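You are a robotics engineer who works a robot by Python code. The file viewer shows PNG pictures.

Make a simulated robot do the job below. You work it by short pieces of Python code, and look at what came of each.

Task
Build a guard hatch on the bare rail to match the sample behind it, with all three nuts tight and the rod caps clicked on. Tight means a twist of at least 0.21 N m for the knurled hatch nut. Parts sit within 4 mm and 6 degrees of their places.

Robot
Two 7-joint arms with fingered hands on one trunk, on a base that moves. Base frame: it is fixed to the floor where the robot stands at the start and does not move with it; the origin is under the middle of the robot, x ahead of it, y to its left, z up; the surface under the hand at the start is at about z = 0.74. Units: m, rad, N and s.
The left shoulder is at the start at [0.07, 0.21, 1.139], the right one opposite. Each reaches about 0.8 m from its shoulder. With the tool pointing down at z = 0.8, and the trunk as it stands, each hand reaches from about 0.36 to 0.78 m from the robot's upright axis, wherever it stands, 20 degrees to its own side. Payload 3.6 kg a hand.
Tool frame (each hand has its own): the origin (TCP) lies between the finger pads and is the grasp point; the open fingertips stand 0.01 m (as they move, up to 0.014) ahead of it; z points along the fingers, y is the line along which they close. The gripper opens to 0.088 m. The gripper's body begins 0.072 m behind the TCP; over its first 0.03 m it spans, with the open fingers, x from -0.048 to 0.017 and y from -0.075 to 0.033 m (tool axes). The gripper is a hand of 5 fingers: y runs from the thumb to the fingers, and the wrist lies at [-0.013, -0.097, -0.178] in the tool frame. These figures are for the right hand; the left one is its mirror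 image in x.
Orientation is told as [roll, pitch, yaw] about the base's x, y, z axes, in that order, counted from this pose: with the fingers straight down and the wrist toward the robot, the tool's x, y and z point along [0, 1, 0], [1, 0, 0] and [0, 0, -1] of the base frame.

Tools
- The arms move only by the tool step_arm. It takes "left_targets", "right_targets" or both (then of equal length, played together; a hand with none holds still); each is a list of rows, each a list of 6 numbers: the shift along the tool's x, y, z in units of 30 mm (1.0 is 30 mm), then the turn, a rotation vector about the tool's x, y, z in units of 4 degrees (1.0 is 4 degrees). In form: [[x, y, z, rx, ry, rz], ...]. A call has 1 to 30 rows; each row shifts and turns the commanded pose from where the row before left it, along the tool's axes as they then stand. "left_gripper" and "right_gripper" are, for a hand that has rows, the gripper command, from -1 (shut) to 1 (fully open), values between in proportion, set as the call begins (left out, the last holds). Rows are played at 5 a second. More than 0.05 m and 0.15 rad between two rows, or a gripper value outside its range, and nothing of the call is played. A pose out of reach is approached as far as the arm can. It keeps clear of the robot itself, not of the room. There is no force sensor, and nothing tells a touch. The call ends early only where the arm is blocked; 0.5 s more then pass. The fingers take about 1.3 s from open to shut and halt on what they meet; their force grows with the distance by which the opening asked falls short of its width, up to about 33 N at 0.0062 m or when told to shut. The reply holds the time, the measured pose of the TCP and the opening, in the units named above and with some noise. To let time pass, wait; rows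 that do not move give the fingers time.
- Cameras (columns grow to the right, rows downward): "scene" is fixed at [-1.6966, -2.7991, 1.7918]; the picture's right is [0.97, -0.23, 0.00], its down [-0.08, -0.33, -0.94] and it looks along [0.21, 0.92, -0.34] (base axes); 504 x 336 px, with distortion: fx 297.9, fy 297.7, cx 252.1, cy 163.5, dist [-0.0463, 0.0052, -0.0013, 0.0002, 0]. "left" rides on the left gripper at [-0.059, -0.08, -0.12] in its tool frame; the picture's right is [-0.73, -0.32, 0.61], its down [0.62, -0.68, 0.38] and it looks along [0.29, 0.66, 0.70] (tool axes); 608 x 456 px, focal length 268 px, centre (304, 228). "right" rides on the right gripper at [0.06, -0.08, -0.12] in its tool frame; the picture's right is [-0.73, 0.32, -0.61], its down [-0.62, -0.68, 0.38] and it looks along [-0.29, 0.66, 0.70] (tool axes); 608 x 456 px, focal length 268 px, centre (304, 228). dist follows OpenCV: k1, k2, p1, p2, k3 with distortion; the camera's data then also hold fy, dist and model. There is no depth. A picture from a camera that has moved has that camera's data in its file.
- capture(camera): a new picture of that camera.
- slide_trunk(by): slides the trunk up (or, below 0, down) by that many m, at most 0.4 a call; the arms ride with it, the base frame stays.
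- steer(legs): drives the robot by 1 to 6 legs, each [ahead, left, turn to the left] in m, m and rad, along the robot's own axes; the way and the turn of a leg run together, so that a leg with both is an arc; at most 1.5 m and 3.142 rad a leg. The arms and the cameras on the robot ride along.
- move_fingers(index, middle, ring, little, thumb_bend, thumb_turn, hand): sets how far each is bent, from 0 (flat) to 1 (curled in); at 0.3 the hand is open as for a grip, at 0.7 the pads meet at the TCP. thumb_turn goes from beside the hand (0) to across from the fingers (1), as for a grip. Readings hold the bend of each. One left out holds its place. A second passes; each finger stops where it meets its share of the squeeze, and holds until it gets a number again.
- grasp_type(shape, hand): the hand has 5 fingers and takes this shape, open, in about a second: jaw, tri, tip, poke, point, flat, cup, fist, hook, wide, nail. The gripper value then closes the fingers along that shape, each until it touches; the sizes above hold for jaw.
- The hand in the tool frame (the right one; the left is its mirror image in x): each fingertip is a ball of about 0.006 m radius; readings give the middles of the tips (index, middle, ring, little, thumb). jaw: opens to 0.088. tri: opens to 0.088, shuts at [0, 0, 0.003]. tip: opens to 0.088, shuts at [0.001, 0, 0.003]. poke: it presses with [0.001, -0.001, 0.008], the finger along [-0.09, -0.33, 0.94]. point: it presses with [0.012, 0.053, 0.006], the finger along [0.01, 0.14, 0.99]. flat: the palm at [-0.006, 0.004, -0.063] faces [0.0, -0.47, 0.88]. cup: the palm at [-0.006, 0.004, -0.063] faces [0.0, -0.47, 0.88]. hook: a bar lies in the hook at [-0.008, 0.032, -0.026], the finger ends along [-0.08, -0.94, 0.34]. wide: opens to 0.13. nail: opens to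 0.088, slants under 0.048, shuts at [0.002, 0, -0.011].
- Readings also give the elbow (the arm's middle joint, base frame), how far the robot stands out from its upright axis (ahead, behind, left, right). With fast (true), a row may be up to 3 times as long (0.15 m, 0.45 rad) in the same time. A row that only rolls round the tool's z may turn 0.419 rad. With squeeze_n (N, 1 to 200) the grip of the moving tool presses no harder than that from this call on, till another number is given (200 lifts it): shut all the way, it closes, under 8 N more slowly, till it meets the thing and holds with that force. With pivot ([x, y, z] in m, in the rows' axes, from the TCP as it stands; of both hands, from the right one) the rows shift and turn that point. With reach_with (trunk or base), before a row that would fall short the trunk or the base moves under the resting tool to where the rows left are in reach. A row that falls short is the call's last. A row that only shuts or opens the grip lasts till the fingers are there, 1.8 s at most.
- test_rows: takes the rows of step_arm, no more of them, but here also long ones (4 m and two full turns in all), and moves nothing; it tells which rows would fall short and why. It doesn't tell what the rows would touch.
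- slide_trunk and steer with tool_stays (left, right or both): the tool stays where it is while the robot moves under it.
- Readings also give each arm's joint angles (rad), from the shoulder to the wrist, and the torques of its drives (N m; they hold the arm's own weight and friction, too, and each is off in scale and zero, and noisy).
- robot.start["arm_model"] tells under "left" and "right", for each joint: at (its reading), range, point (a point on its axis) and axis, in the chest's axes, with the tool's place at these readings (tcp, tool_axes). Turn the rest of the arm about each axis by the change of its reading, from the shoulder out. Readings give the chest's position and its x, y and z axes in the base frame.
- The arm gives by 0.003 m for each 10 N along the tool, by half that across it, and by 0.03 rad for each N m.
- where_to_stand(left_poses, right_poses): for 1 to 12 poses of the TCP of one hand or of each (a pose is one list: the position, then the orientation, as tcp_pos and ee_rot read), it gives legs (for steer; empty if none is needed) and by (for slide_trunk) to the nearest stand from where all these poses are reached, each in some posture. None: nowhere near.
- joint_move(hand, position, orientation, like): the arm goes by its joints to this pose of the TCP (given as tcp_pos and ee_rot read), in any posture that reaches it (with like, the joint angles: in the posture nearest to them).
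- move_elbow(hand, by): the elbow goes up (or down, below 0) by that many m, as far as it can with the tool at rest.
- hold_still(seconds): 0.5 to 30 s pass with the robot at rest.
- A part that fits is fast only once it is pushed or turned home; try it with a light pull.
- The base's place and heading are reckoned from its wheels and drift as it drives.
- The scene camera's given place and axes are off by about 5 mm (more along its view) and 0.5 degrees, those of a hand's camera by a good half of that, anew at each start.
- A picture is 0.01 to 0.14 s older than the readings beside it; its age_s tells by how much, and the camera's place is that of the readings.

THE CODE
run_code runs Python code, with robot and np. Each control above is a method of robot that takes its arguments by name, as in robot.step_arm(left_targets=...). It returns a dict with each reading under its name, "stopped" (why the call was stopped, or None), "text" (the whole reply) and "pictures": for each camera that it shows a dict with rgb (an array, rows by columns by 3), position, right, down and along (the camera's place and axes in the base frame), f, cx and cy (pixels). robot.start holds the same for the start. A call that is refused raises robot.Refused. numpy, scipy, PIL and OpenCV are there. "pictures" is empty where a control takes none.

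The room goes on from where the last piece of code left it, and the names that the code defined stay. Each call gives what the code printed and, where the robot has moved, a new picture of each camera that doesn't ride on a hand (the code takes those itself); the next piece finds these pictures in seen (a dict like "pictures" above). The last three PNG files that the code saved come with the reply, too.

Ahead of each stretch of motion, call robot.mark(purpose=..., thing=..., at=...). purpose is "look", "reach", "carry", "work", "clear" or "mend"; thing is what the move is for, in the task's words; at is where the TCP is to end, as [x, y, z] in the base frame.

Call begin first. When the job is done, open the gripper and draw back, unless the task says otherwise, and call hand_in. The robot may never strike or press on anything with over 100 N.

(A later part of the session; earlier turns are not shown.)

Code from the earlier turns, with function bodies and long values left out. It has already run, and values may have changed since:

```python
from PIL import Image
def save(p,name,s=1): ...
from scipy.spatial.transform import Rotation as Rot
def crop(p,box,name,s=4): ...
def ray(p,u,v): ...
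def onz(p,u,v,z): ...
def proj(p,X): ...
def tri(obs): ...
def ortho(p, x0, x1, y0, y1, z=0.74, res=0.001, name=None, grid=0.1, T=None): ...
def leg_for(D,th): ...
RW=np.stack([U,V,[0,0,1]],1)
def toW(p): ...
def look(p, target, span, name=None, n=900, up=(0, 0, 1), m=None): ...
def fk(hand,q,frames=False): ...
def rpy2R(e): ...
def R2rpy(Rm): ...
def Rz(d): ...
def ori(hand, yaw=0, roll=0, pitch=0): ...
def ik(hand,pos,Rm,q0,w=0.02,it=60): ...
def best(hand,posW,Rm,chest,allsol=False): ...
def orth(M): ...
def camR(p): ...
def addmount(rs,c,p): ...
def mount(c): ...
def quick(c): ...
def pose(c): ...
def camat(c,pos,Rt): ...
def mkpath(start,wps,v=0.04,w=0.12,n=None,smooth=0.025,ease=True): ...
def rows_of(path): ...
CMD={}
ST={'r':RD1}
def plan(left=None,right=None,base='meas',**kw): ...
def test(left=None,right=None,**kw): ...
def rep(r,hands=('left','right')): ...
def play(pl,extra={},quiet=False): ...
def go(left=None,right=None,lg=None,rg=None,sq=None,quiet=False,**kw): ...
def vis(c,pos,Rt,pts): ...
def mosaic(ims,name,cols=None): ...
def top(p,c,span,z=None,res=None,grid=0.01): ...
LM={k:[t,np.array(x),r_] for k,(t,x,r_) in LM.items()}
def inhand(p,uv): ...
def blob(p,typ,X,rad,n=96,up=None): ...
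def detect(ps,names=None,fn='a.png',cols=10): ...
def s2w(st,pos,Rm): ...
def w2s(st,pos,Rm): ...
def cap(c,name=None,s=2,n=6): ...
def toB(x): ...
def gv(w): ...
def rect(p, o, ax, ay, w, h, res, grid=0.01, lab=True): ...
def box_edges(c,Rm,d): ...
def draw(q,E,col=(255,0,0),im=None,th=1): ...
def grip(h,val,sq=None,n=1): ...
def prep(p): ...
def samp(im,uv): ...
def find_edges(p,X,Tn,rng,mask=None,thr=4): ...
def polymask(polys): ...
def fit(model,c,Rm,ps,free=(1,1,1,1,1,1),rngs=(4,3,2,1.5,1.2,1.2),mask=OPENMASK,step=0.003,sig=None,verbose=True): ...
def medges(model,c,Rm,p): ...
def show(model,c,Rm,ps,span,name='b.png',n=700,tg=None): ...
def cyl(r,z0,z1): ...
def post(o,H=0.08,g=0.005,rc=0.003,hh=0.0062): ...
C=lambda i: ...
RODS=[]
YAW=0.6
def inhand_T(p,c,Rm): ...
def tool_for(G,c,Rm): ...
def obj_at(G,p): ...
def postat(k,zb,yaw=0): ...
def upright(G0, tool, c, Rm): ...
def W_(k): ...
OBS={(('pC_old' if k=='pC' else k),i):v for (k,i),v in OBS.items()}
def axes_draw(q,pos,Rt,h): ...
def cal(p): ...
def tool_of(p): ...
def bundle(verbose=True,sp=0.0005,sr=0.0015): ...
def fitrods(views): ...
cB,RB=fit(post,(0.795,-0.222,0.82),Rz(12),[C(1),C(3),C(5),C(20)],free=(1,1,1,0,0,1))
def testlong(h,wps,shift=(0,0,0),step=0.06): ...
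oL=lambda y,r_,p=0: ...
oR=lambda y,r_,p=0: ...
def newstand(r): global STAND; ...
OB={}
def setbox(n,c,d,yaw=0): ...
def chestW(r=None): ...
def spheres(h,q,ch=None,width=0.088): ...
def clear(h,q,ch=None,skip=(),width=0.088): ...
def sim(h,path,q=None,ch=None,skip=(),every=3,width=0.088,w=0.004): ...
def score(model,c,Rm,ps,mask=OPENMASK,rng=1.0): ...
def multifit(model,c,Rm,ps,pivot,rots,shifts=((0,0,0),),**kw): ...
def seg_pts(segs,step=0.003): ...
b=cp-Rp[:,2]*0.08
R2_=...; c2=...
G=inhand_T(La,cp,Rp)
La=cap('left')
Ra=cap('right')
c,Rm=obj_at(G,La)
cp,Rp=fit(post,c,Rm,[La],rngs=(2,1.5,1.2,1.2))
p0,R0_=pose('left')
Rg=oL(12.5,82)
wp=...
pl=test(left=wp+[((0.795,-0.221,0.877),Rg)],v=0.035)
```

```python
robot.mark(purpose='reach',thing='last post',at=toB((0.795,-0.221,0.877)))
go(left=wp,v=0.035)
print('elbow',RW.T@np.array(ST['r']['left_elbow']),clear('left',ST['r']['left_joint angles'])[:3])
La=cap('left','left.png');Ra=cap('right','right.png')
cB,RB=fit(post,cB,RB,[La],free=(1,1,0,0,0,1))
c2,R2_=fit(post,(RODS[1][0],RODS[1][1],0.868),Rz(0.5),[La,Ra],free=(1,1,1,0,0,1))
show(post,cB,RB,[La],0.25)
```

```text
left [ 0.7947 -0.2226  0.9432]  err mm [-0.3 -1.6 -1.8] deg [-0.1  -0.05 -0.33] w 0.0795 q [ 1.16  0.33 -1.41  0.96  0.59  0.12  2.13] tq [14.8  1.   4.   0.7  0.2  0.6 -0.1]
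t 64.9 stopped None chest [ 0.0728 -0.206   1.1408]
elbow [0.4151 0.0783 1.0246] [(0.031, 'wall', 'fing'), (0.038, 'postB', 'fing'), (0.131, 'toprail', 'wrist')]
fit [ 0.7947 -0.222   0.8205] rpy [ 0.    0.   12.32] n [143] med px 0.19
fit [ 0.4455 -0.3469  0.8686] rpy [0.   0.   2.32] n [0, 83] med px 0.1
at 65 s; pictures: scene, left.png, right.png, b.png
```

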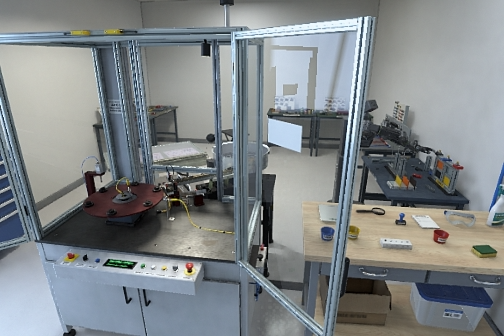

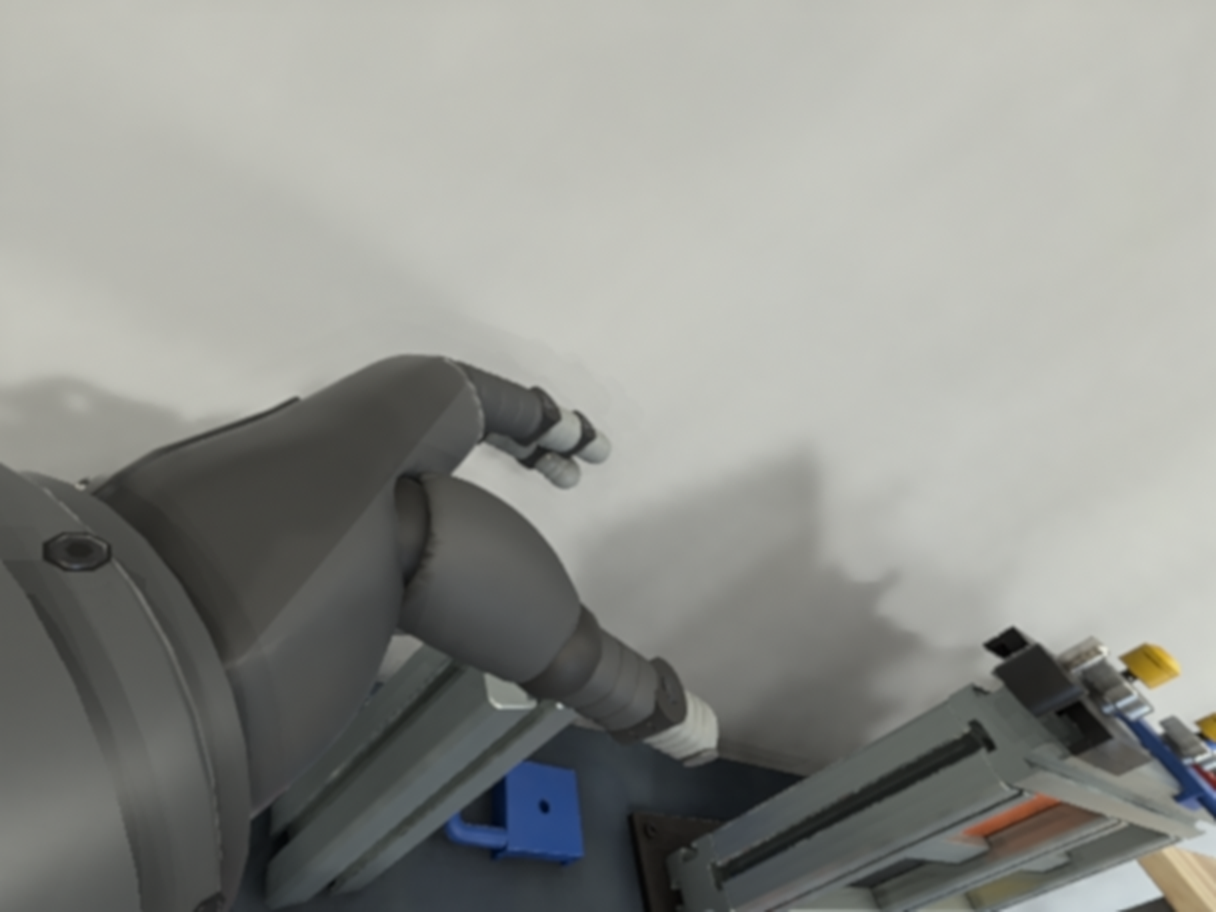

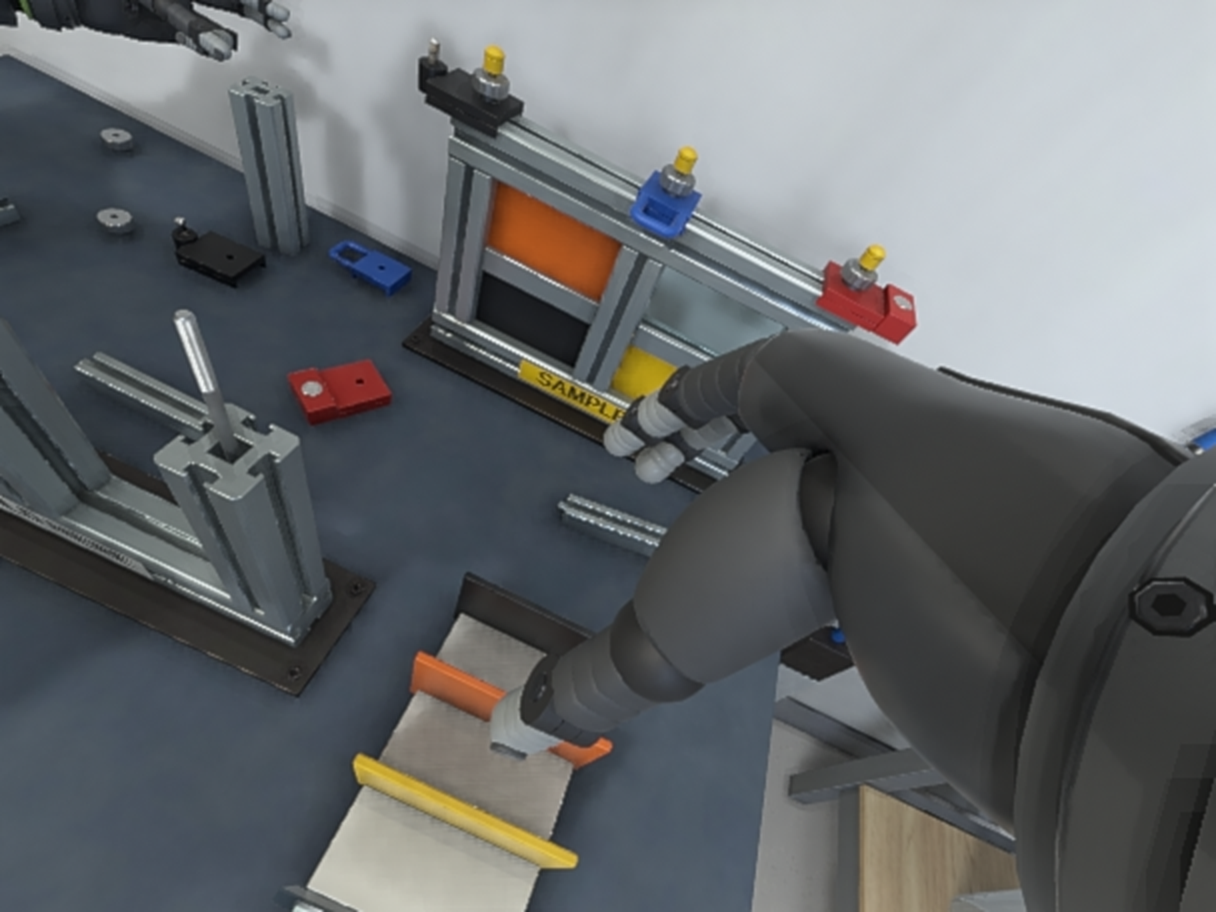

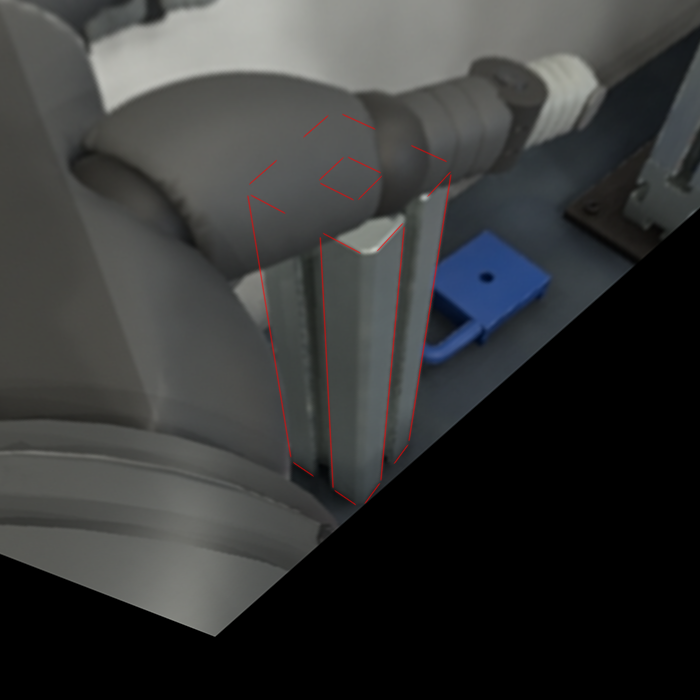

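```python
Rg=oL(12.3,82);a_=Rz(12.3-90)[:,0]
go(left=[(np.r_[cB[:2],0.877]-0.0028*a_,Rg)],v=0.02)
grip('left',-1,25)
La=cap('left');cp,Rp=fit(post,cB,RB,[La]);G=inhand_T(La,cp,Rz(Rot.from_matrix(Rp).as_euler('xyz',degrees=True)[2]));OB.pop('postB')
p0,R0_=pose('left');hov=postat(0,1.055)
wp=[(p0+[0,0,0.04],R0_,0.015),((0.72,-0.17,1.06),Rz(-5)@R0_),((0.52,-0.03,hov[0][2]),hov[1])]
pl=test(left=wp,v=0.03,w=0.1);sim('left',pl['left'],width=0.04);
testlong('left',[((0.446,-0.185,1.18),oL(0,82)),((0.446,-0.185,1.05),oL(0,82)),((0.446,-0.185,0.923),oL(0,82))],(-0.04,-0.155,0))
```

```text
left [ 0.7932 -0.2193  0.8763]  err mm [-0.9 -0.1 -0.7] deg [-0.07  0.02 -0.21] w 0.0795 q [ 1.08  0.22 -1.45  0.71  0.57  0.31  2.12] tq [15.   0.8  3.   0.8  0.2  0.9 -0.1]
t 66.4 stopped None chest [ 0.0728 -0.206   1.1408]
left [ 0.7934 -0.2197  0.876 ]  err mm [-0.7 -0.5 -1. ] deg [-0.07  0.05 -0.18] w 0.0312 q [ 1.08  0.22 -1.45  0.71  0.57  0.31  2.12] tq [15.   1.1  3.5  1.   0.2  1.  -0.2]
t 68.9 stopped None chest [ 0.073  -0.2062  1.1408]
[[-0.0072, 0.0199, 0.0031], [0.0084, 0.0209, 0.003], [0.0215, -0.0057, -0.0486], [0.0293, -0.0065, -0.0534], [0.0002, -0.0225, 0.0019]] [0.57, 0.56, 0.97, 0.98, 0.55, 1.0]
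fit [ 0.7926 -0.2212  0.8203] rpy [-0.11 -0.62 10.82] n [160] med px 0.14
20 rows; every row is in reach
left fingertips at the last pose, as now bent (base frame): [[0.49, -0.227, 1.199], [0.492, -0.225, 1.184], [0.484, -0.166, 1.179], [0.485, -0.16, 1.171], [0.45, -0.211, 1.193]]
0 [ 0.793 -0.22   0.876] q [ 1.08  0.21 -1.46  0.69  0.57  0.32  2.12] err 0.000 elbow [0.41 0.04 1.  ] (0.055, 'wall', 'fing')
3 [ 0.792 -0.219  0.909] q [ 1.11  0.29 -1.43  0.87  0.61  0.2   2.09] err 0.000 elbow [0.41 0.07 1.01] (0.056, 'wall', 'fing')
6 [ 0.763 -0.199  0.975] q [ 1.18  0.51 -1.41  1.24  0.7   0.03  2.04] err 0.000 elbow [0.4  0.13 1.04] (0.084, 'wall', 'fing')
9 [ 0.725 -0.173  1.046] q [ 1.32  0.71 -1.46  1.53  0.85 -0.06  2.03] err 0.000 elbow [0.39 0.18 1.08] (0.122, 'wall', 'fing')
12 [ 0.669 -0.134  1.093] q [ 1.44  0.94 -1.51  1.81  0.99 -0.1   1.98] err 0.000 elbow [0.34 0.24 1.12] (0.178, 'wall', 'fing')
15 [ 0.607 -0.091  1.134] q [ 1.91  1.16 -1.96  2.03  1.3   0.01  1.84] err 0.000 elbow [0.28 0.28 1.18] (0.187, 'rod1', 'thumb')
18 [ 0.546 -0.048  1.174] q [ 2.92  1.35 -2.57  2.27  0.24  0.13  2.98] err 0.141 elbow [0.18 0.3  1.22] (0.268, 'rod1', 'thumb')
20 [ 0.52  -0.03   1.191] q [ 2.97  1.43 -2.57  2.28 -0.47  0.16  3.  ] err 0.202 elbow [0.18 0.31 1.19] (0.252, 'rod1', 'thumb')
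worst [((0.055, 'fing', 0), 'wall'), ((0.063, 'wrist', 0), 'toprail'), ((0.099, 'kn', 0), 'table'), ((0.143, 'fore', 0), 'rod1')]
left hand would fall short: row 2, 3 (row 2: joint 3, 5 at its end (1 is at the shoulder); short by 0.01 m and 0.0 rad; another posture of the arm reaches the last pose; with reach_with the robot looks for a place from which the rows are in reach)
at 69 s; pictures: scene
```

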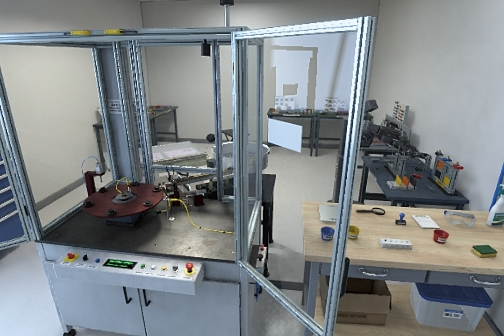

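```python
wp=[(p0+[0,0,0.04],R0_,0.015),((0.72,-0.215,1.06),Rz(-5)@R0_),((0.54,-0.2,hov[0][2]),hov[1])]
pl=test(left=wp,v=0.03,w=0.1);sim('left',pl['left'],width=0.04);
robot.mark(purpose='carry',thing='post',at=toB(postat(0,0.788)[0]))
play(pl)
print('elbow',RW.T@np.array(ST['r']['left_elbow']))
```

```text
17 rows; every row is in reach
left fingertips at the last pose, as now bent (base frame): [[0.448, -0.393, 1.199], [0.45, -0.391, 1.184], [0.442, -0.332, 1.178], [0.443, -0.326, 1.17], [0.408, -0.377, 1.192]]
0 [ 0.793 -0.22   0.876] q [ 1.08  0.21 -1.46  0.69  0.57  0.32  2.12] err 0.000 elbow [0.41 0.04 1.  ] (0.055, 'wall', 'fing')
3 [ 0.791 -0.22   0.912] q [ 1.11  0.3  -1.42  0.88  0.61  0.19  2.08] err 0.000 elbow [0.41 0.07 1.01] (0.057, 'wall', 'fing')
6 [ 0.758 -0.217  0.985] q [ 1.16  0.48 -1.35  1.27  0.7  -0.03  2.01] err 0.000 elbow [0.41 0.12 1.03] (0.089, 'wall', 'fing')
9 [ 0.713 -0.214  1.061] q [ 1.22  0.62 -1.27  1.58  0.8  -0.22  1.98] err 0.000 elbow [0.39 0.16 1.06] (0.135, 'wall', 'fing')
12 [ 0.643 -0.209  1.116] q [ 1.16  0.74 -1.1   1.91  0.79 -0.45  2.03] err 0.000 elbow [0.37 0.19 1.06] (0.148, 'rod1', 'ring')
15 [ 0.57  -0.203  1.169] q [ 1.19  0.84 -0.98  2.18  0.84 -0.62  2.12] err 0.000 elbow [0.35 0.22 1.07] (0.154, 'rod1', 'palm')
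17 [ 0.54  -0.2    1.191] q [ 1.21  0.88 -0.93  2.28  0.88 -0.69  2.16] err 0.000 elbow [0.35 0.23 1.08] (0.164, 'rod1', 'palm')
worst [((0.055, 'fing', 0), 'wall'), ((0.063, 'wrist', 0), 'toprail'), ((0.099, 'kn', 0), 'table'), ((0.143, 'fore', 0), 'rod1')]
left [ 0.5401 -0.2019  1.192 ]  err mm [ 0.1 -1.9  1.3] deg [0.15 0.16 0.22] w 0.0272 q [ 1.48  0.96 -1.22  2.28  0.79 -0.56  2.38] tq [10.4  2.   5.  -1.2 -0.2  0.9 -0. ]
t 72.9 stopped None chest [ 0.072  -0.205   1.1415]
elbow [0.3378 0.2404 1.1324]
at 73 s; pictures: scene
```

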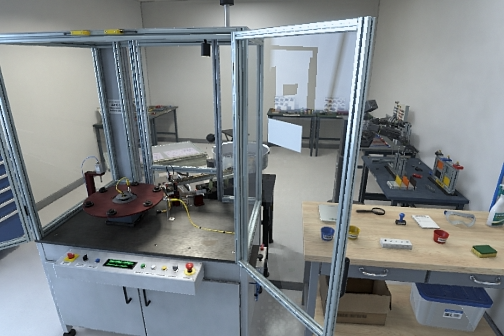

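```python
r=robot.steer(legs=[[-0.04,-0.155,0]],tool_stays='both');newstand(r);rep(r)
print('elbow',RW.T@np.array(r['left_elbow']),RW.T@np.array(r['right_elbow']))
La=cap('left');Ra=cap('right')
O=detect([La,Ra],['capA','capB','sc1','sc2','sc3','nB','nA','nC','redh','redb','blueh'])
for (k,i),uv in O.items(): print(k,i,np.round(proj(C(i),LM[k][1])-uv,2))
c,Rm=obj_at(G,La)
cp,Rp=multifit(post,c,Rm,[La],tool_of(La)[0],[(a,0,0) for a in(-2,0,2,4,6)]);print('bottom',cp-Rp[:,2]*0.08)
show(post,cp,Rp,[La],0.26,n=800)
G=inhand_T(La,cp,Rp)
pl=test(left=[postat(0,1.045),postat(0,0.93),postat(0,0.787)],v=0.02)
```

```text
stand 3 [ 0.0284 -0.3625  0.    ] 0.0017551306747922157
left [ 0.5382 -0.2025  1.191 ]  w 0.0271 q [ 1.46  1.32 -1.23  2.04  2.11 -0.37  1.03] tq [ 8.5  1.8  5.4 -0.8  0.3  1.4 -0.1]
right [ 0.4165 -0.6619  1.0491]  w 0.0773 q [ 0.27  2.35 -0.44  2.36  2.29 -0.3   0.32] tq [ 4.2  8.   4.4 -2.6 -0.1  0.3  0.2]
t 76.9 stopped None chest [ 0.0296 -0.3609  1.1424]
elbow [0.2001 0.1393 1.1401] [ 0.0686 -0.7968  1.3476]
sc1 39 [ 0.01 -0.38]
sc2 38 [-2.88  0.61]
sc2 39 [-0.57 -0.62]
sc3 38 [-0.47 -0.98]
sc3 39 [-0.98 -0.68]
nB 39 [ 0.33 -1.11]
nA 39 [ 0.39 -0.8 ]
redh 38 [-3.46 -1.21]
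redh 39 [ 0.21 -1.01]
redb 38 [-0.65  0.6 ]
redb 39 [ 0.35 -0.99]
blueh 39 [ 0.23 -0.55]
score 108.1 [ 0.5371 -0.2013  1.134 ] [ 1.93 -0.64 -0.71]
score 108.1 [ 0.537  -0.2013  1.134 ] [ 1.93 -0.64 -0.71]
score 108.1 [ 0.5371 -0.2013  1.134 ] [ 1.93 -0.64 -0.71]
bottom [ 0.538  -0.1986  1.054 ]
20 rows; every row is in reach
left fingertips at the last pose, as now bent (base frame): [[0.366, -0.344, 0.93], [0.367, -0.342, 0.915], [0.363, -0.279, 0.91], [0.363, -0.273, 0.9], [0.326, -0.329, 0.924]]
at 77 s; pictures: scene, a.png, b.png
```

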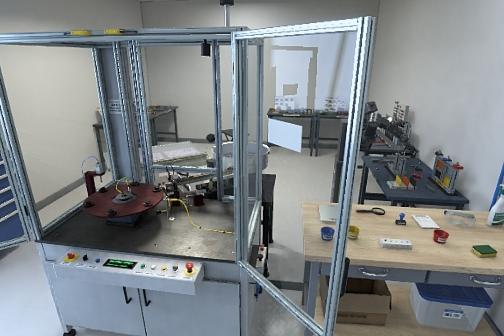

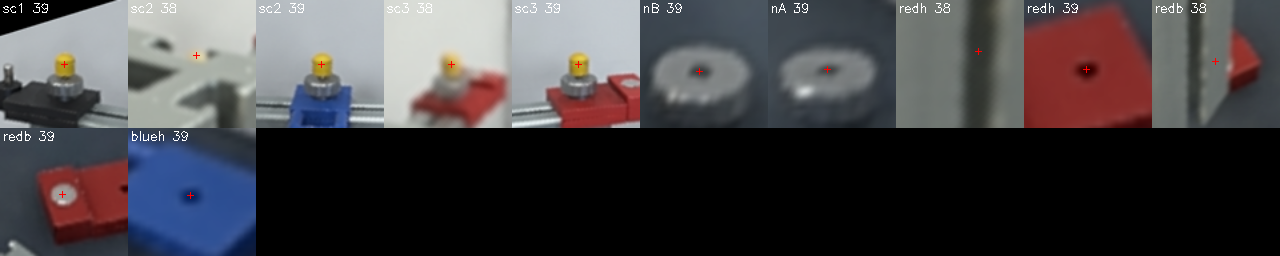

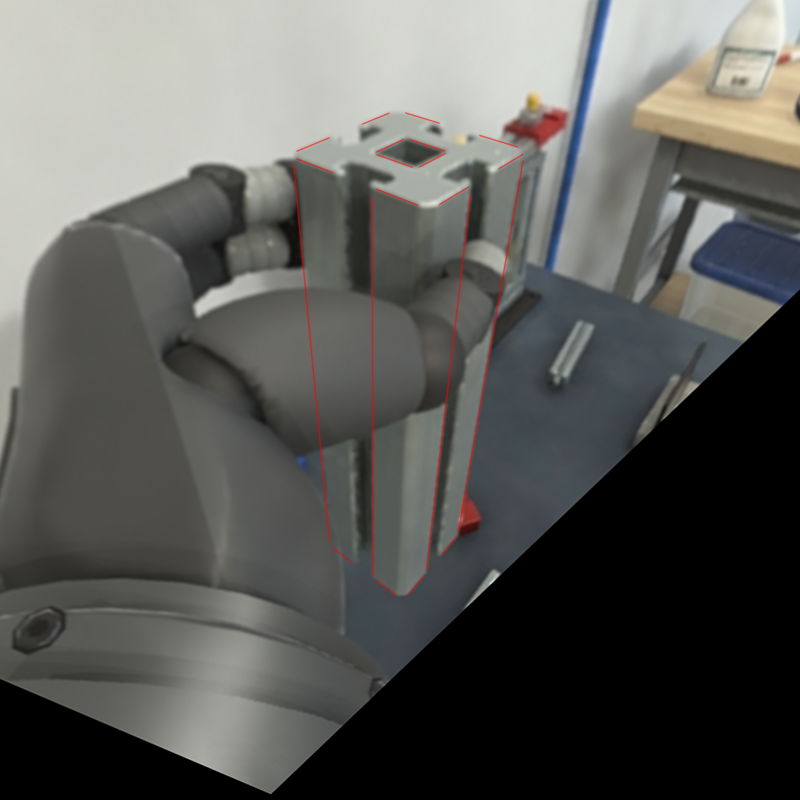

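```python
for k in[('sc2',38),('redh',38),('redb',38),('sc3',38)]: O.pop(k)
OBS.update(O);bundle(1)
go(left=[postat(0,1.05),postat(0,1.04)],v=0.015,smooth=0.01)
La=cap('left');c,Rm=obj_at(G,La);print(c)
cp,Rp=fit(post,c,Rm,[La],rngs=(2.5,1.5,1.2,1.2));print('bottom',cp-Rp[:,2]*0.08,RODS[0])
rr,_=fit(cyl(0.003,0.81,1.0),RODS[0],np.eye(3),[La],free=(1,1,0,0,0,0),sig=[0.001]*6,rngs=(3,2,1.5))
O=detect([La],['capB','sc1','sc2','sc3','redh','redb','blueh'])
for (k,i),uv in O.items(): print(k,i,np.round(proj(C(i),LM[k][1])-uv,2))
c2,R2_=fit(post,(RODS[1][0],RODS[1][1],0.8685),Rz(0.5),[La],free=(1,1,0,0,0,1))
im=draw(q:=look(La,cp-[0,0,0.06],0.34,n=900),medges(post,cp,Rp,La)+medges(post,c2,R2_,La));Image.fromarray((im*0.6+q['rgb']*0.4).astype(np.uint8)).save('b.png')
```

```text
left [ 2.1 -3.3 -2.4  0.2 -0.   4.8] +- [1.  1.2 0.9 1.4 1.6 1.3]
right [ 0.9  2.6  3.8  0.8 -5.1 -1.8] +- [0.7 1.  0.9 1.1 1.2 1. ]
stand 0 [-0.5 -4.8  0.  -0.  -0.1  4.8]
stand 2 [-0.5 -0.3 -0.1  0.   0.2 -1.6]
stand 3 [ 2.2  1.6 -0.   0.1  0.1 -2.2]
rms px 0.08549731381867029 E std [0.2 0.2 0.3 0.9 0.7 0.6]
bad []
left [ 0.4464 -0.186   1.177 ]  err mm [-0.  -1.2 -0.1] deg [ 0.05 -0.21  0.03] w 0.0268 q [ 1.39  1.66 -1.23  2.38  2.31 -0.24  0.91] tq [ 4.5  2.4  4.6 -1.   0.3  1.4  0. ]
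t 79.8 stopped None chest [ 0.0288 -0.361   1.1414]
[ 0.4448 -0.1866  1.1199]
fit [ 0.4457 -0.1857  1.1209] rpy [ 0.07 -1.94  0.66] n [154] med px 0.17
bottom [ 0.4484 -0.1855  1.041 ] [ 0.4446 -0.1854  0.    ]
fit [ 0.4445 -0.1826  0.    ] rpy [0. 0. 0.] n [42] med px 0.14
capB 40 [-0.11  0.09]
sc3 40 [ 0.1  -0.66]
redb 40 [ -5.43 -10.46]
fit [ 0.4462 -0.3443  0.8685] rpy [ 0.   0.  -1.7] n [170] med px 0.28
at 80 s; pictures: scene, a.png, b.png
```

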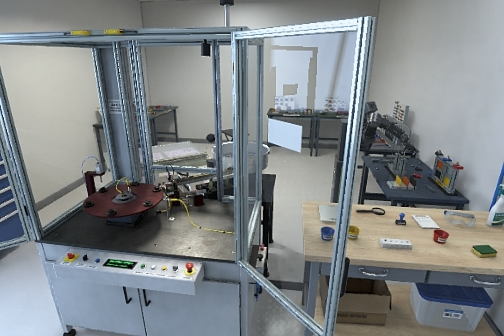

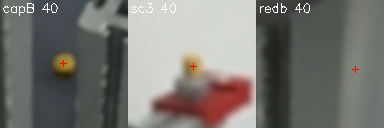

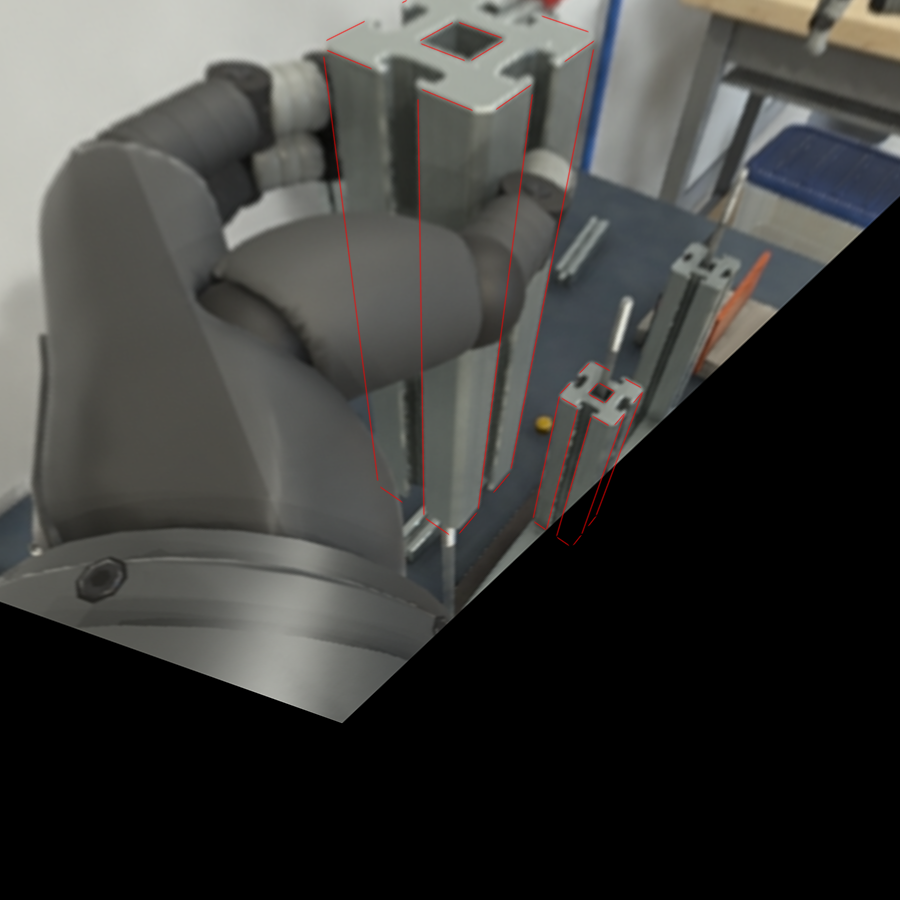

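```python
G=inhand_T(La,cp,Rp)
def postat2(k,zb,d=(0,0)): return tool_for(G,(RODS[k][0]+d[0],RODS[k][1]+d[1],zb+0.08),Rz(YAW))
go(left=[postat2(0,1.034,(0.0005,0.0004))+(0.003,),postat2(0,1.005,(0.0005,0.0004))+(0.007,)],smooth=0)
La=cap('left');c,Rm=obj_at(G,La);cp,Rp=fit(post,c,Rm,[La],rngs=(2.5,1.5,1.2,1.2));b=cp-Rp[:,2]*0.08;print('pred',c,'bottom',b)
if abs(cp[2]-c[2])<0.002 and b[2]<1.009:
    G=inhand_T(La,cp,Rp)
    go(left=[postat2(0,0.812)],v=0.015)
    print('elbow',RW.T@np.array(ST['r']['left_elbow']),clear('left',ST['r']['left_joint angles'])[:3])
    La=cap('left');c,Rm=obj_at(G,La);cp,Rp=fit(post,c,Rm,[La],rngs=(2.5,1.5,1.2,1.2));print('bottom',cp-Rp[:,2]*0.08,'top',cp+Rp[:,2]*0.08,RODS[0])
    rr,_=fit(cyl(0.003,0.98,1.015),RODS[0],np.eye(3),[La],free=(1,1,0,0,0,0),sig=[0.001]*6,rngs=(5,3,2,1.5))
show(post,cp,Rp,[La],0.3,n=800)
```

```text
left [ 0.4456 -0.1865  1.1501]  err mm [-2.1 -1.2  9.2] deg [-0.52 -1.04  0.26] w 0.0275 q [ 1.4   1.66 -1.34  2.38  2.47 -0.19  0.68] tq [-5.   3.4 -3.4  0.2 -0.8 -4.8 -0.7]
t 82.0 stopped None chest [ 0.0264 -0.3642  1.1419]
fit [ 0.4442 -0.1887  1.0931] rpy [-0.69 -0.89 -0.89] n [55] med px 0.23
pred [ 0.444  -0.1868  1.0941] bottom [ 0.4454 -0.1897  1.0131]
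at 82 s; pictures: scene, b.png
```

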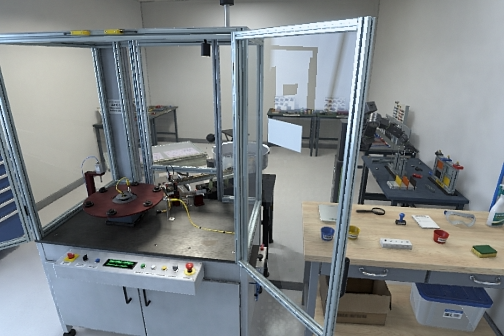

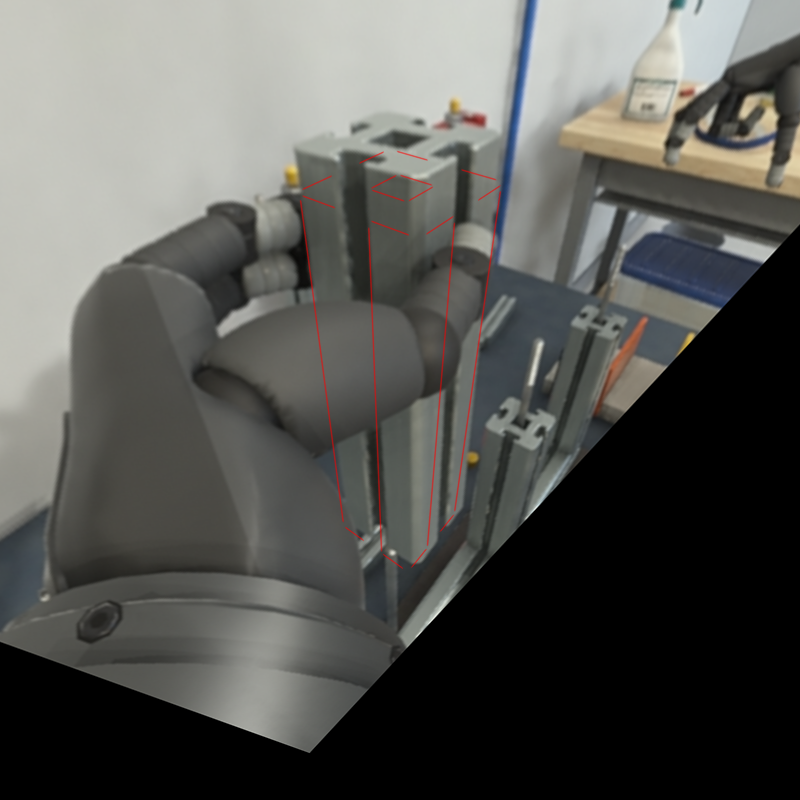

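```python
Lh=La
cp,Rp=multifit(post,c+[0,0,0.011],Rm,[La],tool_of(La)[0],[(a,b,0) for a in(-2,0,2) for b in(0,2,4)]);print('bottom',cp-Rp[:,2]*0.08,'top',cp+Rp[:,2]*0.08)
c2,R2_=fit(post,(RODS[1][0],RODS[1][1],0.8685),Rz(0.5),[La],free=(1,1,0,0,0,1))
rr,_=fit(cyl(0.003,0.81,0.98),RODS[0],np.eye(3),[La],free=(1,1,0,0,0,0),sig=[0.001]*6,rngs=(3,2,1.5))
ims=[]
for p,cc,RR in[(C(La['id']-1),)+fit(post,(0.4457,-0.1857,1.1209),Rot.from_euler('xyz',[0.07,-1.94,0.66],degrees=True).as_matrix(),[C(La['id']-1)],rngs=(1.5,1.2)),(La,cp,Rp)]:
    for tg,sp in[(cc+[0,0,0.078],0.075),(cc-[0,0,0.085],0.09)]:
        q=look(p,tg,sp,n=550);im=draw(q,medges(post,cc,RR,p)+medges(cyl(0.003,0.81,1.024),RODS[0],np.eye(3),p));ims.append((im*0.6+q['rgb']*0.4).astype(np.uint8))
mosaic(ims,'b.png',2);print(ST['r']['left_fingertips'])
```

```text
score 111.1 [ 0.4422 -0.1879  1.1046] [0.2  1.51 1.26]
score 111.1 [ 0.4422 -0.1879  1.1046] [0.2  1.51 1.26]
score 111.1 [ 0.4422 -0.1879  1.1046] [0.19 1.51 1.26]
bottom [ 0.4401 -0.1876  1.0247] top [ 0.4443 -0.1881  1.1846]
fit [ 0.4477 -0.344   0.8685] rpy [ 0.    0.   -0.97] n [191] med px 0.23
fit [ 0.4475 -0.1853  0.    ] rpy [0. 0. 0.] n [51] med px 0.19
fit [ 0.4464 -0.1867  1.1207] rpy [-0.25 -2.17  0.14] n [167] med px 0.19
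[[-0.0075, 0.0191, 0.0034], [0.0069, 0.0202, 0.0031], [0.0208, -0.0029, -0.0548], [0.031, -0.0055, -0.0606], [-0.0092, -0.0241, 0.0025]]
at 82 s; pictures: b.png
```

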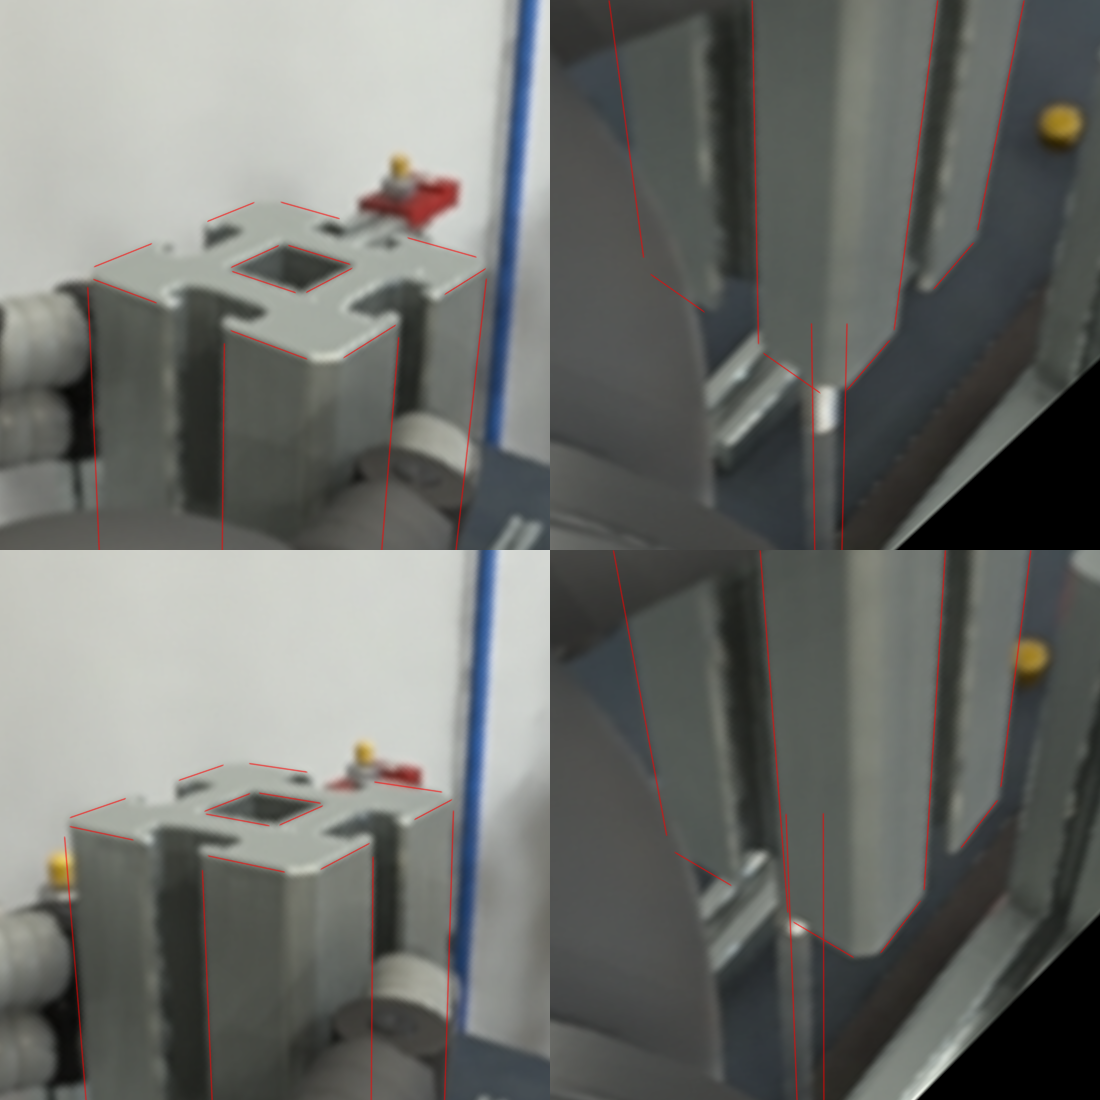

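```python
robot.mark(purpose='mend',thing='post',at=toB(pose('left')[0]+[0,0,0.015]))
p0,R0_=CMD['left'];G=inhand_T(La,cp,Rp)
go(left=[(p0+[0,0,0.017],R0_),(p0+[0.002,0.001,0.028],R0_)],v=0.005,base='cmd',smooth=0)
La=cap('left');c,Rm=obj_at(G,La);print(ST['r']['left_fingertips'])
cp,Rp=multifit(post,c,Rm,[La],tool_of(La)[0],[(a,b,0) for a in(-2,0,2) for b in(-4,-2,0)],shifts=[(0,0,0),(0,0,-0.004),(0,0,-0.008)]);print('bottom',cp-Rp[:,2]*0.08,'top',cp+Rp[:,2]*0.08)
c2,R2_=fit(post,(RODS[1][0],RODS[1][1],0.8685),Rz(0.5),[La],free=(1,1,0,0,0,1))
rr,_=fit(cyl(0.003,0.81,0.98),RODS[0],np.eye(3),[La],free=(1,1,0,0,0,0),sig=[0.001]*6,rngs=(3,2,1.5))
def ends(p,cc,RR,k):
    ims=[]
    for tg,sp in[(cc+[0,0,0.078],0.075),(cc-[0,0,0.085],0.09)]:
        q=look(p,tg,sp,n=550);im=draw(q,medges(post,cc,RR,p)+medges(cyl(0.003,0.81,1.024),RODS[k],np.eye(3),p));ims.append((im*0.6+q['rgb']*0.4).astype(np.uint8))
    mosaic(ims,'b.png',2)
ends(La,cp,Rp,0)
for i in(1,2,5,6,8,12,14,16,22,24,28,29,30,31,32,33):
    p=C(i);d=RODS[0]-p['position'];d[2]=0;d/=np.linalg.norm(d);n=np.array([-d[1],d[0],0])
    rr,_=fit(cyl(0.003,0.81,1.01),RODS[0],np.eye(3),[p],free=(1,1,0,0,0,0),sig=[0.002]*6,rngs=(3,2,1.5),verbose=False);print(i,p['cam'],n[:2].round(2),round((rr-RODS[0])@n*1e3,1),end=' | ')
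```

```text
left [ 0.4477 -0.1849  1.1709]  err mm [-2.  -0.6  2. ] deg [-0.26  0.02  0.18] w 0.0276 q [ 1.37  1.66 -1.22  2.37  2.31 -0.25  0.92] tq [ 4.9  2.6  4.7 -1.4  0.3  1.2 -0. ]
t 84.2 stopped None chest [ 0.029  -0.3617  1.1424]
[[-0.0059, 0.0193, 0.0039], [0.0088, 0.0203, 0.0045], [0.0208, -0.0029, -0.0548], [0.031, -0.0055, -0.0606], [-0.0059, -0.0225, 0.0021]]
score 115.4 [ 0.4439 -0.1867  1.1227] [-0.47  1.89  1.17]
score 115.4 [ 0.4439 -0.1867  1.1227] [-0.47  1.89  1.17]
score 115.4 [ 0.4439 -0.1867  1.1227] [-0.47  1.89  1.17]
bottom [ 0.4412 -0.1874  1.0428] top [ 0.4465 -0.186   1.2027]
fit [ 0.4471 -0.3462  0.8685] rpy [ 0.    0.   -0.87] n [189] med px 0.26
fit [ 0.4446 -0.1838  0.    ] rpy [0. 0. 0.] n [45] med px 0.2
1 right [-0.6  0.8] 0.4 | 2 left [-0.97  0.25] 0.2 | 5 right [-0.92  0.4 ] 0.7 | 6 right [-0.93  0.37] -0.3 | 8 right [-0.93  0.37] -0.0 | 12 right [-0.98  0.19] 0.1 | 14 right [-0.98  0.18] 0.3 | 16 right [-0.98  0.18] 0.7 | 22 left [1. 0.] 0.4 | 24 left [ 0.25 -0.97] 0.0 | 28 right [-0.98  0.21] 0.0 | 29 left [-0.5   0.87] 0.0 | 30 left [-0.5   0.86] 0.0 | 31 left [-0.5   0.86] 0.0 | 32 right [-0.98  0.22] 0.0 | 33 left [-0.51  0.86] 0.0 |
at 84 s; pictures: scene, b.png
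```

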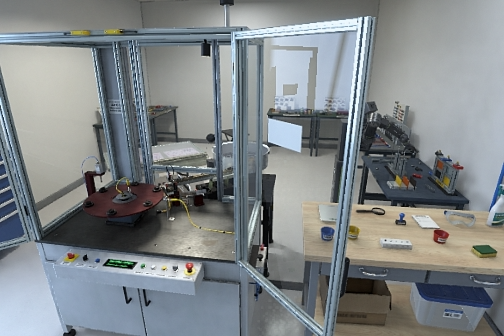

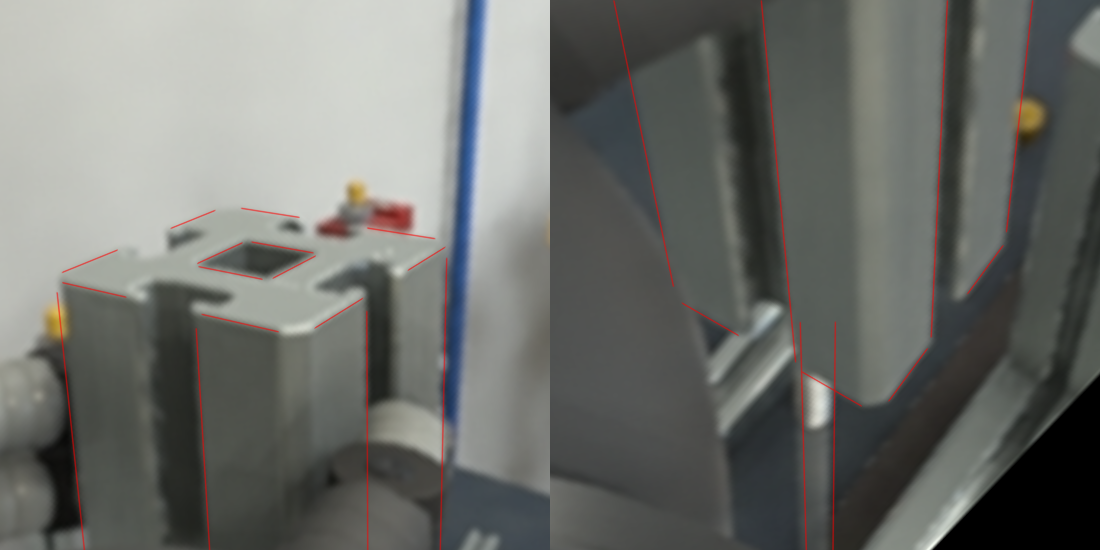

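```python
G=inhand_T(La,cp,Rp)
def slerpR(A,B,t): return Rot.from_rotvec(Rot.from_matrix(B@A.T).as_rotvec()*t).as_matrix()@A
Rd=slerpR(Rp,Rz(YAW),0.6);bt=np.array([RODS[0][0]+0.0007,RODS[0][1]+0.0005,1.034])
tl=tool_of(La);tn=tool_for(G,bt+Rd[:,2]*0.08,Rd)
def delta(h,tl,tn,**kw):
    # apply the measured step tl->tn to the commanded pose
    p0,R0_=CMD[h];return (p0+tn[0]-tl[0],tn[1]@tl[1].T@R0_)
go(left=[delta('left',tl,tn)],v=0.003,base='cmd')
La=cap('left');c,Rm=obj_at(G,La)
cp,Rp=multifit(post,c,Rm,[La],tool_of(La)[0],[(0,b,0) for b in(-2,0,2)]);print('bottom',cp-Rp[:,2]*0.08,'top',cp+Rp[:,2]*0.08)
c2,R2_=fit(post,(RODS[1][0],RODS[1][1],0.8685),Rz(0.5),[La],free=(1,1,0,0,0,1))
rr,_=fit(cyl(0.003,0.81,0.98),RODS[0],np.eye(3),[La],free=(1,1,0,0,0,0),sig=[0.001]*6,rngs=(3,2,1.5))
ends(La,cp,Rp,0)
```

```text
left [ 0.4516 -0.1826  1.1596]  err mm [ 0.4 -0.1 -0.7] deg [-0.07  0.22  0.03] w 0.0275 q [ 1.38  1.66 -1.28  2.36  2.42 -0.24  0.76] tq [ 5.6  3.2  4.7 -0.9  0.4  1.2 -0.1]
t 85.8 stopped None chest [ 0.0291 -0.3616  1.1424]
score 114.6 [ 0.4464 -0.184   1.1122] [0.18 3.19 1.  ]
score 114.6 [ 0.4464 -0.184   1.1122] [0.17 3.19 0.99]
score 38.1 [ 0.4506 -0.1842  1.1114] [-0.17 -1.22 -2.53]
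bottom [ 0.442  -0.1839  1.0323] top [ 0.4509 -0.1842  1.1921]
fit [ 0.4469 -0.3444  0.8685] rpy [ 0.    0.   -1.47] n [182] med px 0.19
fit [ 0.4446 -0.182   0.    ] rpy [0. 0. 0.] n [44] med px 0.11
at 86 s; pictures: scene, b.png
```

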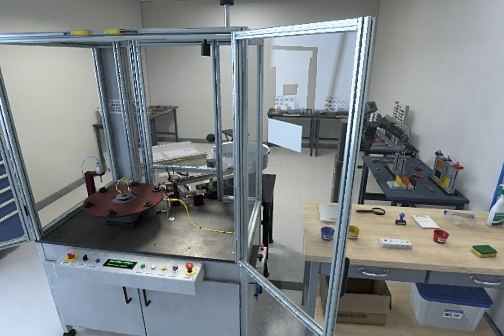

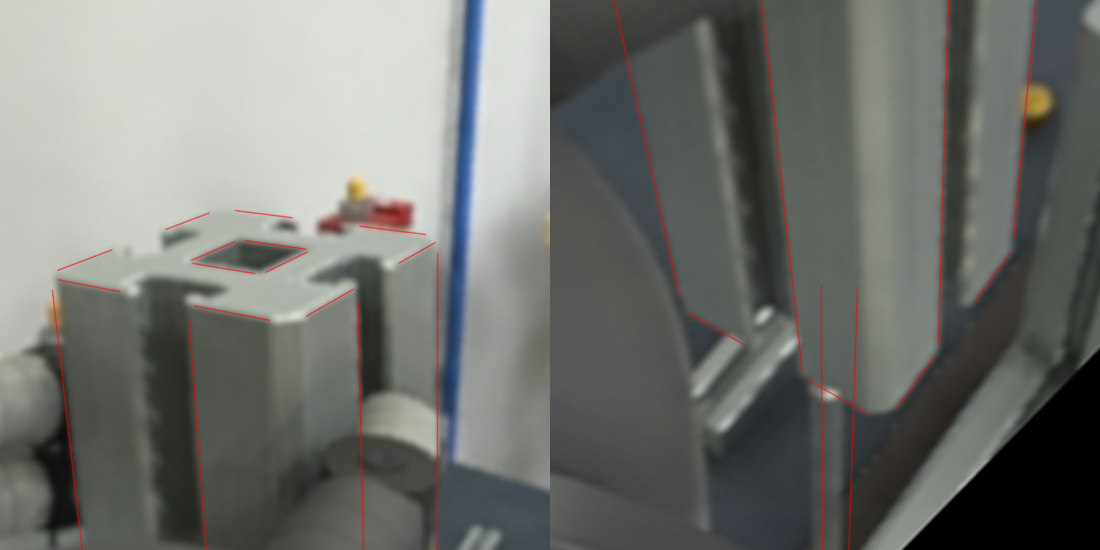

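```python
print(La['id'])
ini={38:((0.5371,-0.2013,1.134),(1.93,-0.64,-0.71)),40:((0.4457,-0.1857,1.1209),(0.07,-1.94,0.66)),41:((0.4422,-0.1879,1.1046),(0.2,1.51,1.26)),42:((0.4439,-0.1867,1.1227),(-0.47,1.89,1.17)),43:((0.4464,-0.184,1.1122),(0.18,3.19,1.0))}
for i,(cc,e) in ini.items():
    p=C(i);t,Rt=tool_of(p);Rm_=Rot.from_euler('xyz',e,degrees=True).as_matrix()
    print(i,t,'hand rot',np.round(np.degrees(Rot.from_matrix(Rt@oL(0,82).T).as_rotvec()),2),'post axis in tool',np.round(np.degrees(Rt.T@Rm_[:,2]),2),'c',np.round(Rt.T@(np.array(cc)-t)*1e3,1))
mosaic([np.array(Image.fromarray(C(i)['rgb']).crop((150,180,420,456)).resize((540,552),Image.BICUBIC)) for i in(40,42,43)],'a.png')
print(ST['r']['left_fingertips'],ST['r']['left_bend'])
```

```text
43
38 [ 0.5411 -0.201   1.1912] hand rot [0.07 0.23 1.91] post axis in tool [-56.96  -0.95  -6.16] c [56.6 -3.8  8.2]
40 [ 0.4464 -0.1859  1.177 ] hand rot [-1.81  0.69  3.27] post axis in tool [-56.9   -2.69  -6.21] c [55.8  0.   5.8]
41 [ 0.4456 -0.1864  1.1501] hand rot [-2.41  1.6   3.47] post axis in tool [-57.04  -0.17  -5.38] c [45.3 -2.2  5.7]
42 [ 0.4477 -0.1849  1.171 ] hand rot [-2.11  2.65  3.42] post axis in tool [-56.94  -0.8   -6.35] c [48.  -1.6  6.6]
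43 [ 0.4516 -0.1826  1.1596] hand rot [-1.63  1.72  2.91] post axis in tool [-56.95   1.42  -6.11] c [47.1 -3.8  6.4]
[[-0.0059, 0.0193, 0.0039], [0.0088, 0.0196, 0.0042], [0.0208, -0.0029, -0.0548], [0.031, -0.0055, -0.0606], [-0.0076, -0.0243, 0.0023]] [0.58, 0.58, 1.0, 1.0, 0.55, 0.96]
at 86 s; pictures: a.png
```

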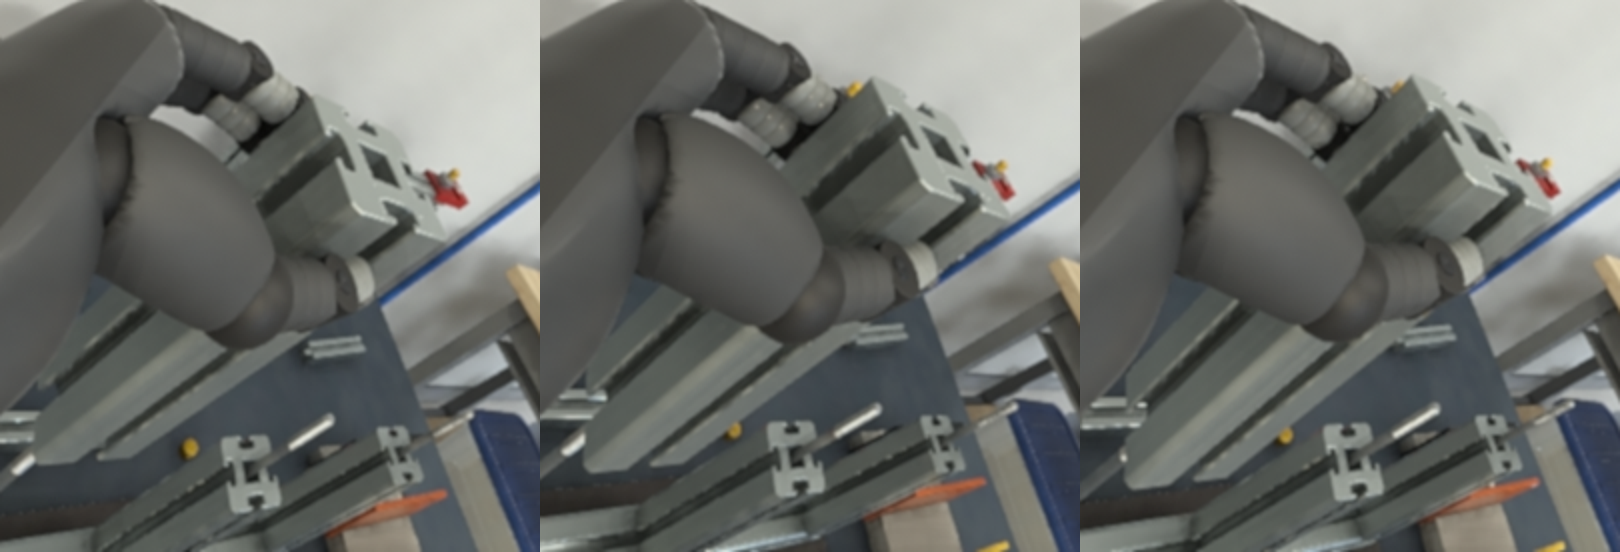

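```python
G=inhand_T(La,cp,Rp);p0,R0_=CMD['left']
go(left=[(p0+[0.0045,-0.0005,-0.001],R0_)],v=0.003,base='cmd')
def meas_post(k,k2=None):
    global La,cp,Rp,G
    La=cap('left');c,Rm=obj_at(G,La)
    cp,Rp=multifit(post,c,Rm,[La],tool_of(La)[0],[(0,b,0) for b in(-2,0,2)]);b=cp-Rp[:,2]*0.08;print('pred',c,'bottom',b,'top',cp+Rp[:,2]*0.08);G=inhand_T(La,cp,Rp)
    rr,_=fit(cyl(0.003,0.81,min(0.98,b[2]-0.04)) if b[2]>0.9 else cyl(0.003,0.98,1.015),RODS[k],np.eye(3),[La],free=(1,1,0,0,0,0),sig=[0.001]*6,rngs=(3,2,1.5))
    d=RODS[k]-La['position'];d[2]=0;d/=np.linalg.norm(d);n=np.array([-d[1],d[0],0]);rod=RODS[k]+n*((rr-RODS[k])@n)
    print('rod',rod,'rod-bottom mm',np.round((rod-b)[:2]*1e3,1),ST['r']['left_fingertips']);ends(La,cp,Rp,k);return rod,b
rod,b=meas_post(0)
```

```text
left [ 0.456  -0.1833  1.1595]  err mm [ 0.2 -0.2  0.2] deg [-0.04  0.11  0.03] w 0.0275 q [ 1.38  1.64 -1.27  2.34  2.41 -0.24  0.77] tq [ 4.9  2.5  4.8 -1.   0.2  1.2 -0.1]
t 86.5 stopped None chest [ 0.0291 -0.3616  1.1424]
score 117.3 [ 0.4509 -0.1847  1.1121] [0.22 3.09 1.03]
score 117.2 [ 0.4509 -0.1847  1.1121] [0.22 3.09 1.03]
score 117.2 [ 0.451  -0.1847  1.1121] [0.23 3.1  1.04]
pred [ 0.4509 -0.1847  1.1121] bottom [ 0.4466 -0.1845  1.0322] top [ 0.4553 -0.185   1.192 ]
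fit [ 0.4473 -0.1851  0.    ] rpy [0. 0. 0.] n [42] med px 0.21
rod [ 0.4466 -0.1842  0.    ] rod-bottom mm [0.  0.4] [[-0.0059, 0.0193, 0.0039], [0.0088, 0.0196, 0.0042], [0.0208, -0.0029, -0.0548], [0.031, -0.0055, -0.0606], [-0.0076, -0.0243, 0.0023]]
at 86 s; pictures: scene, b.png
```

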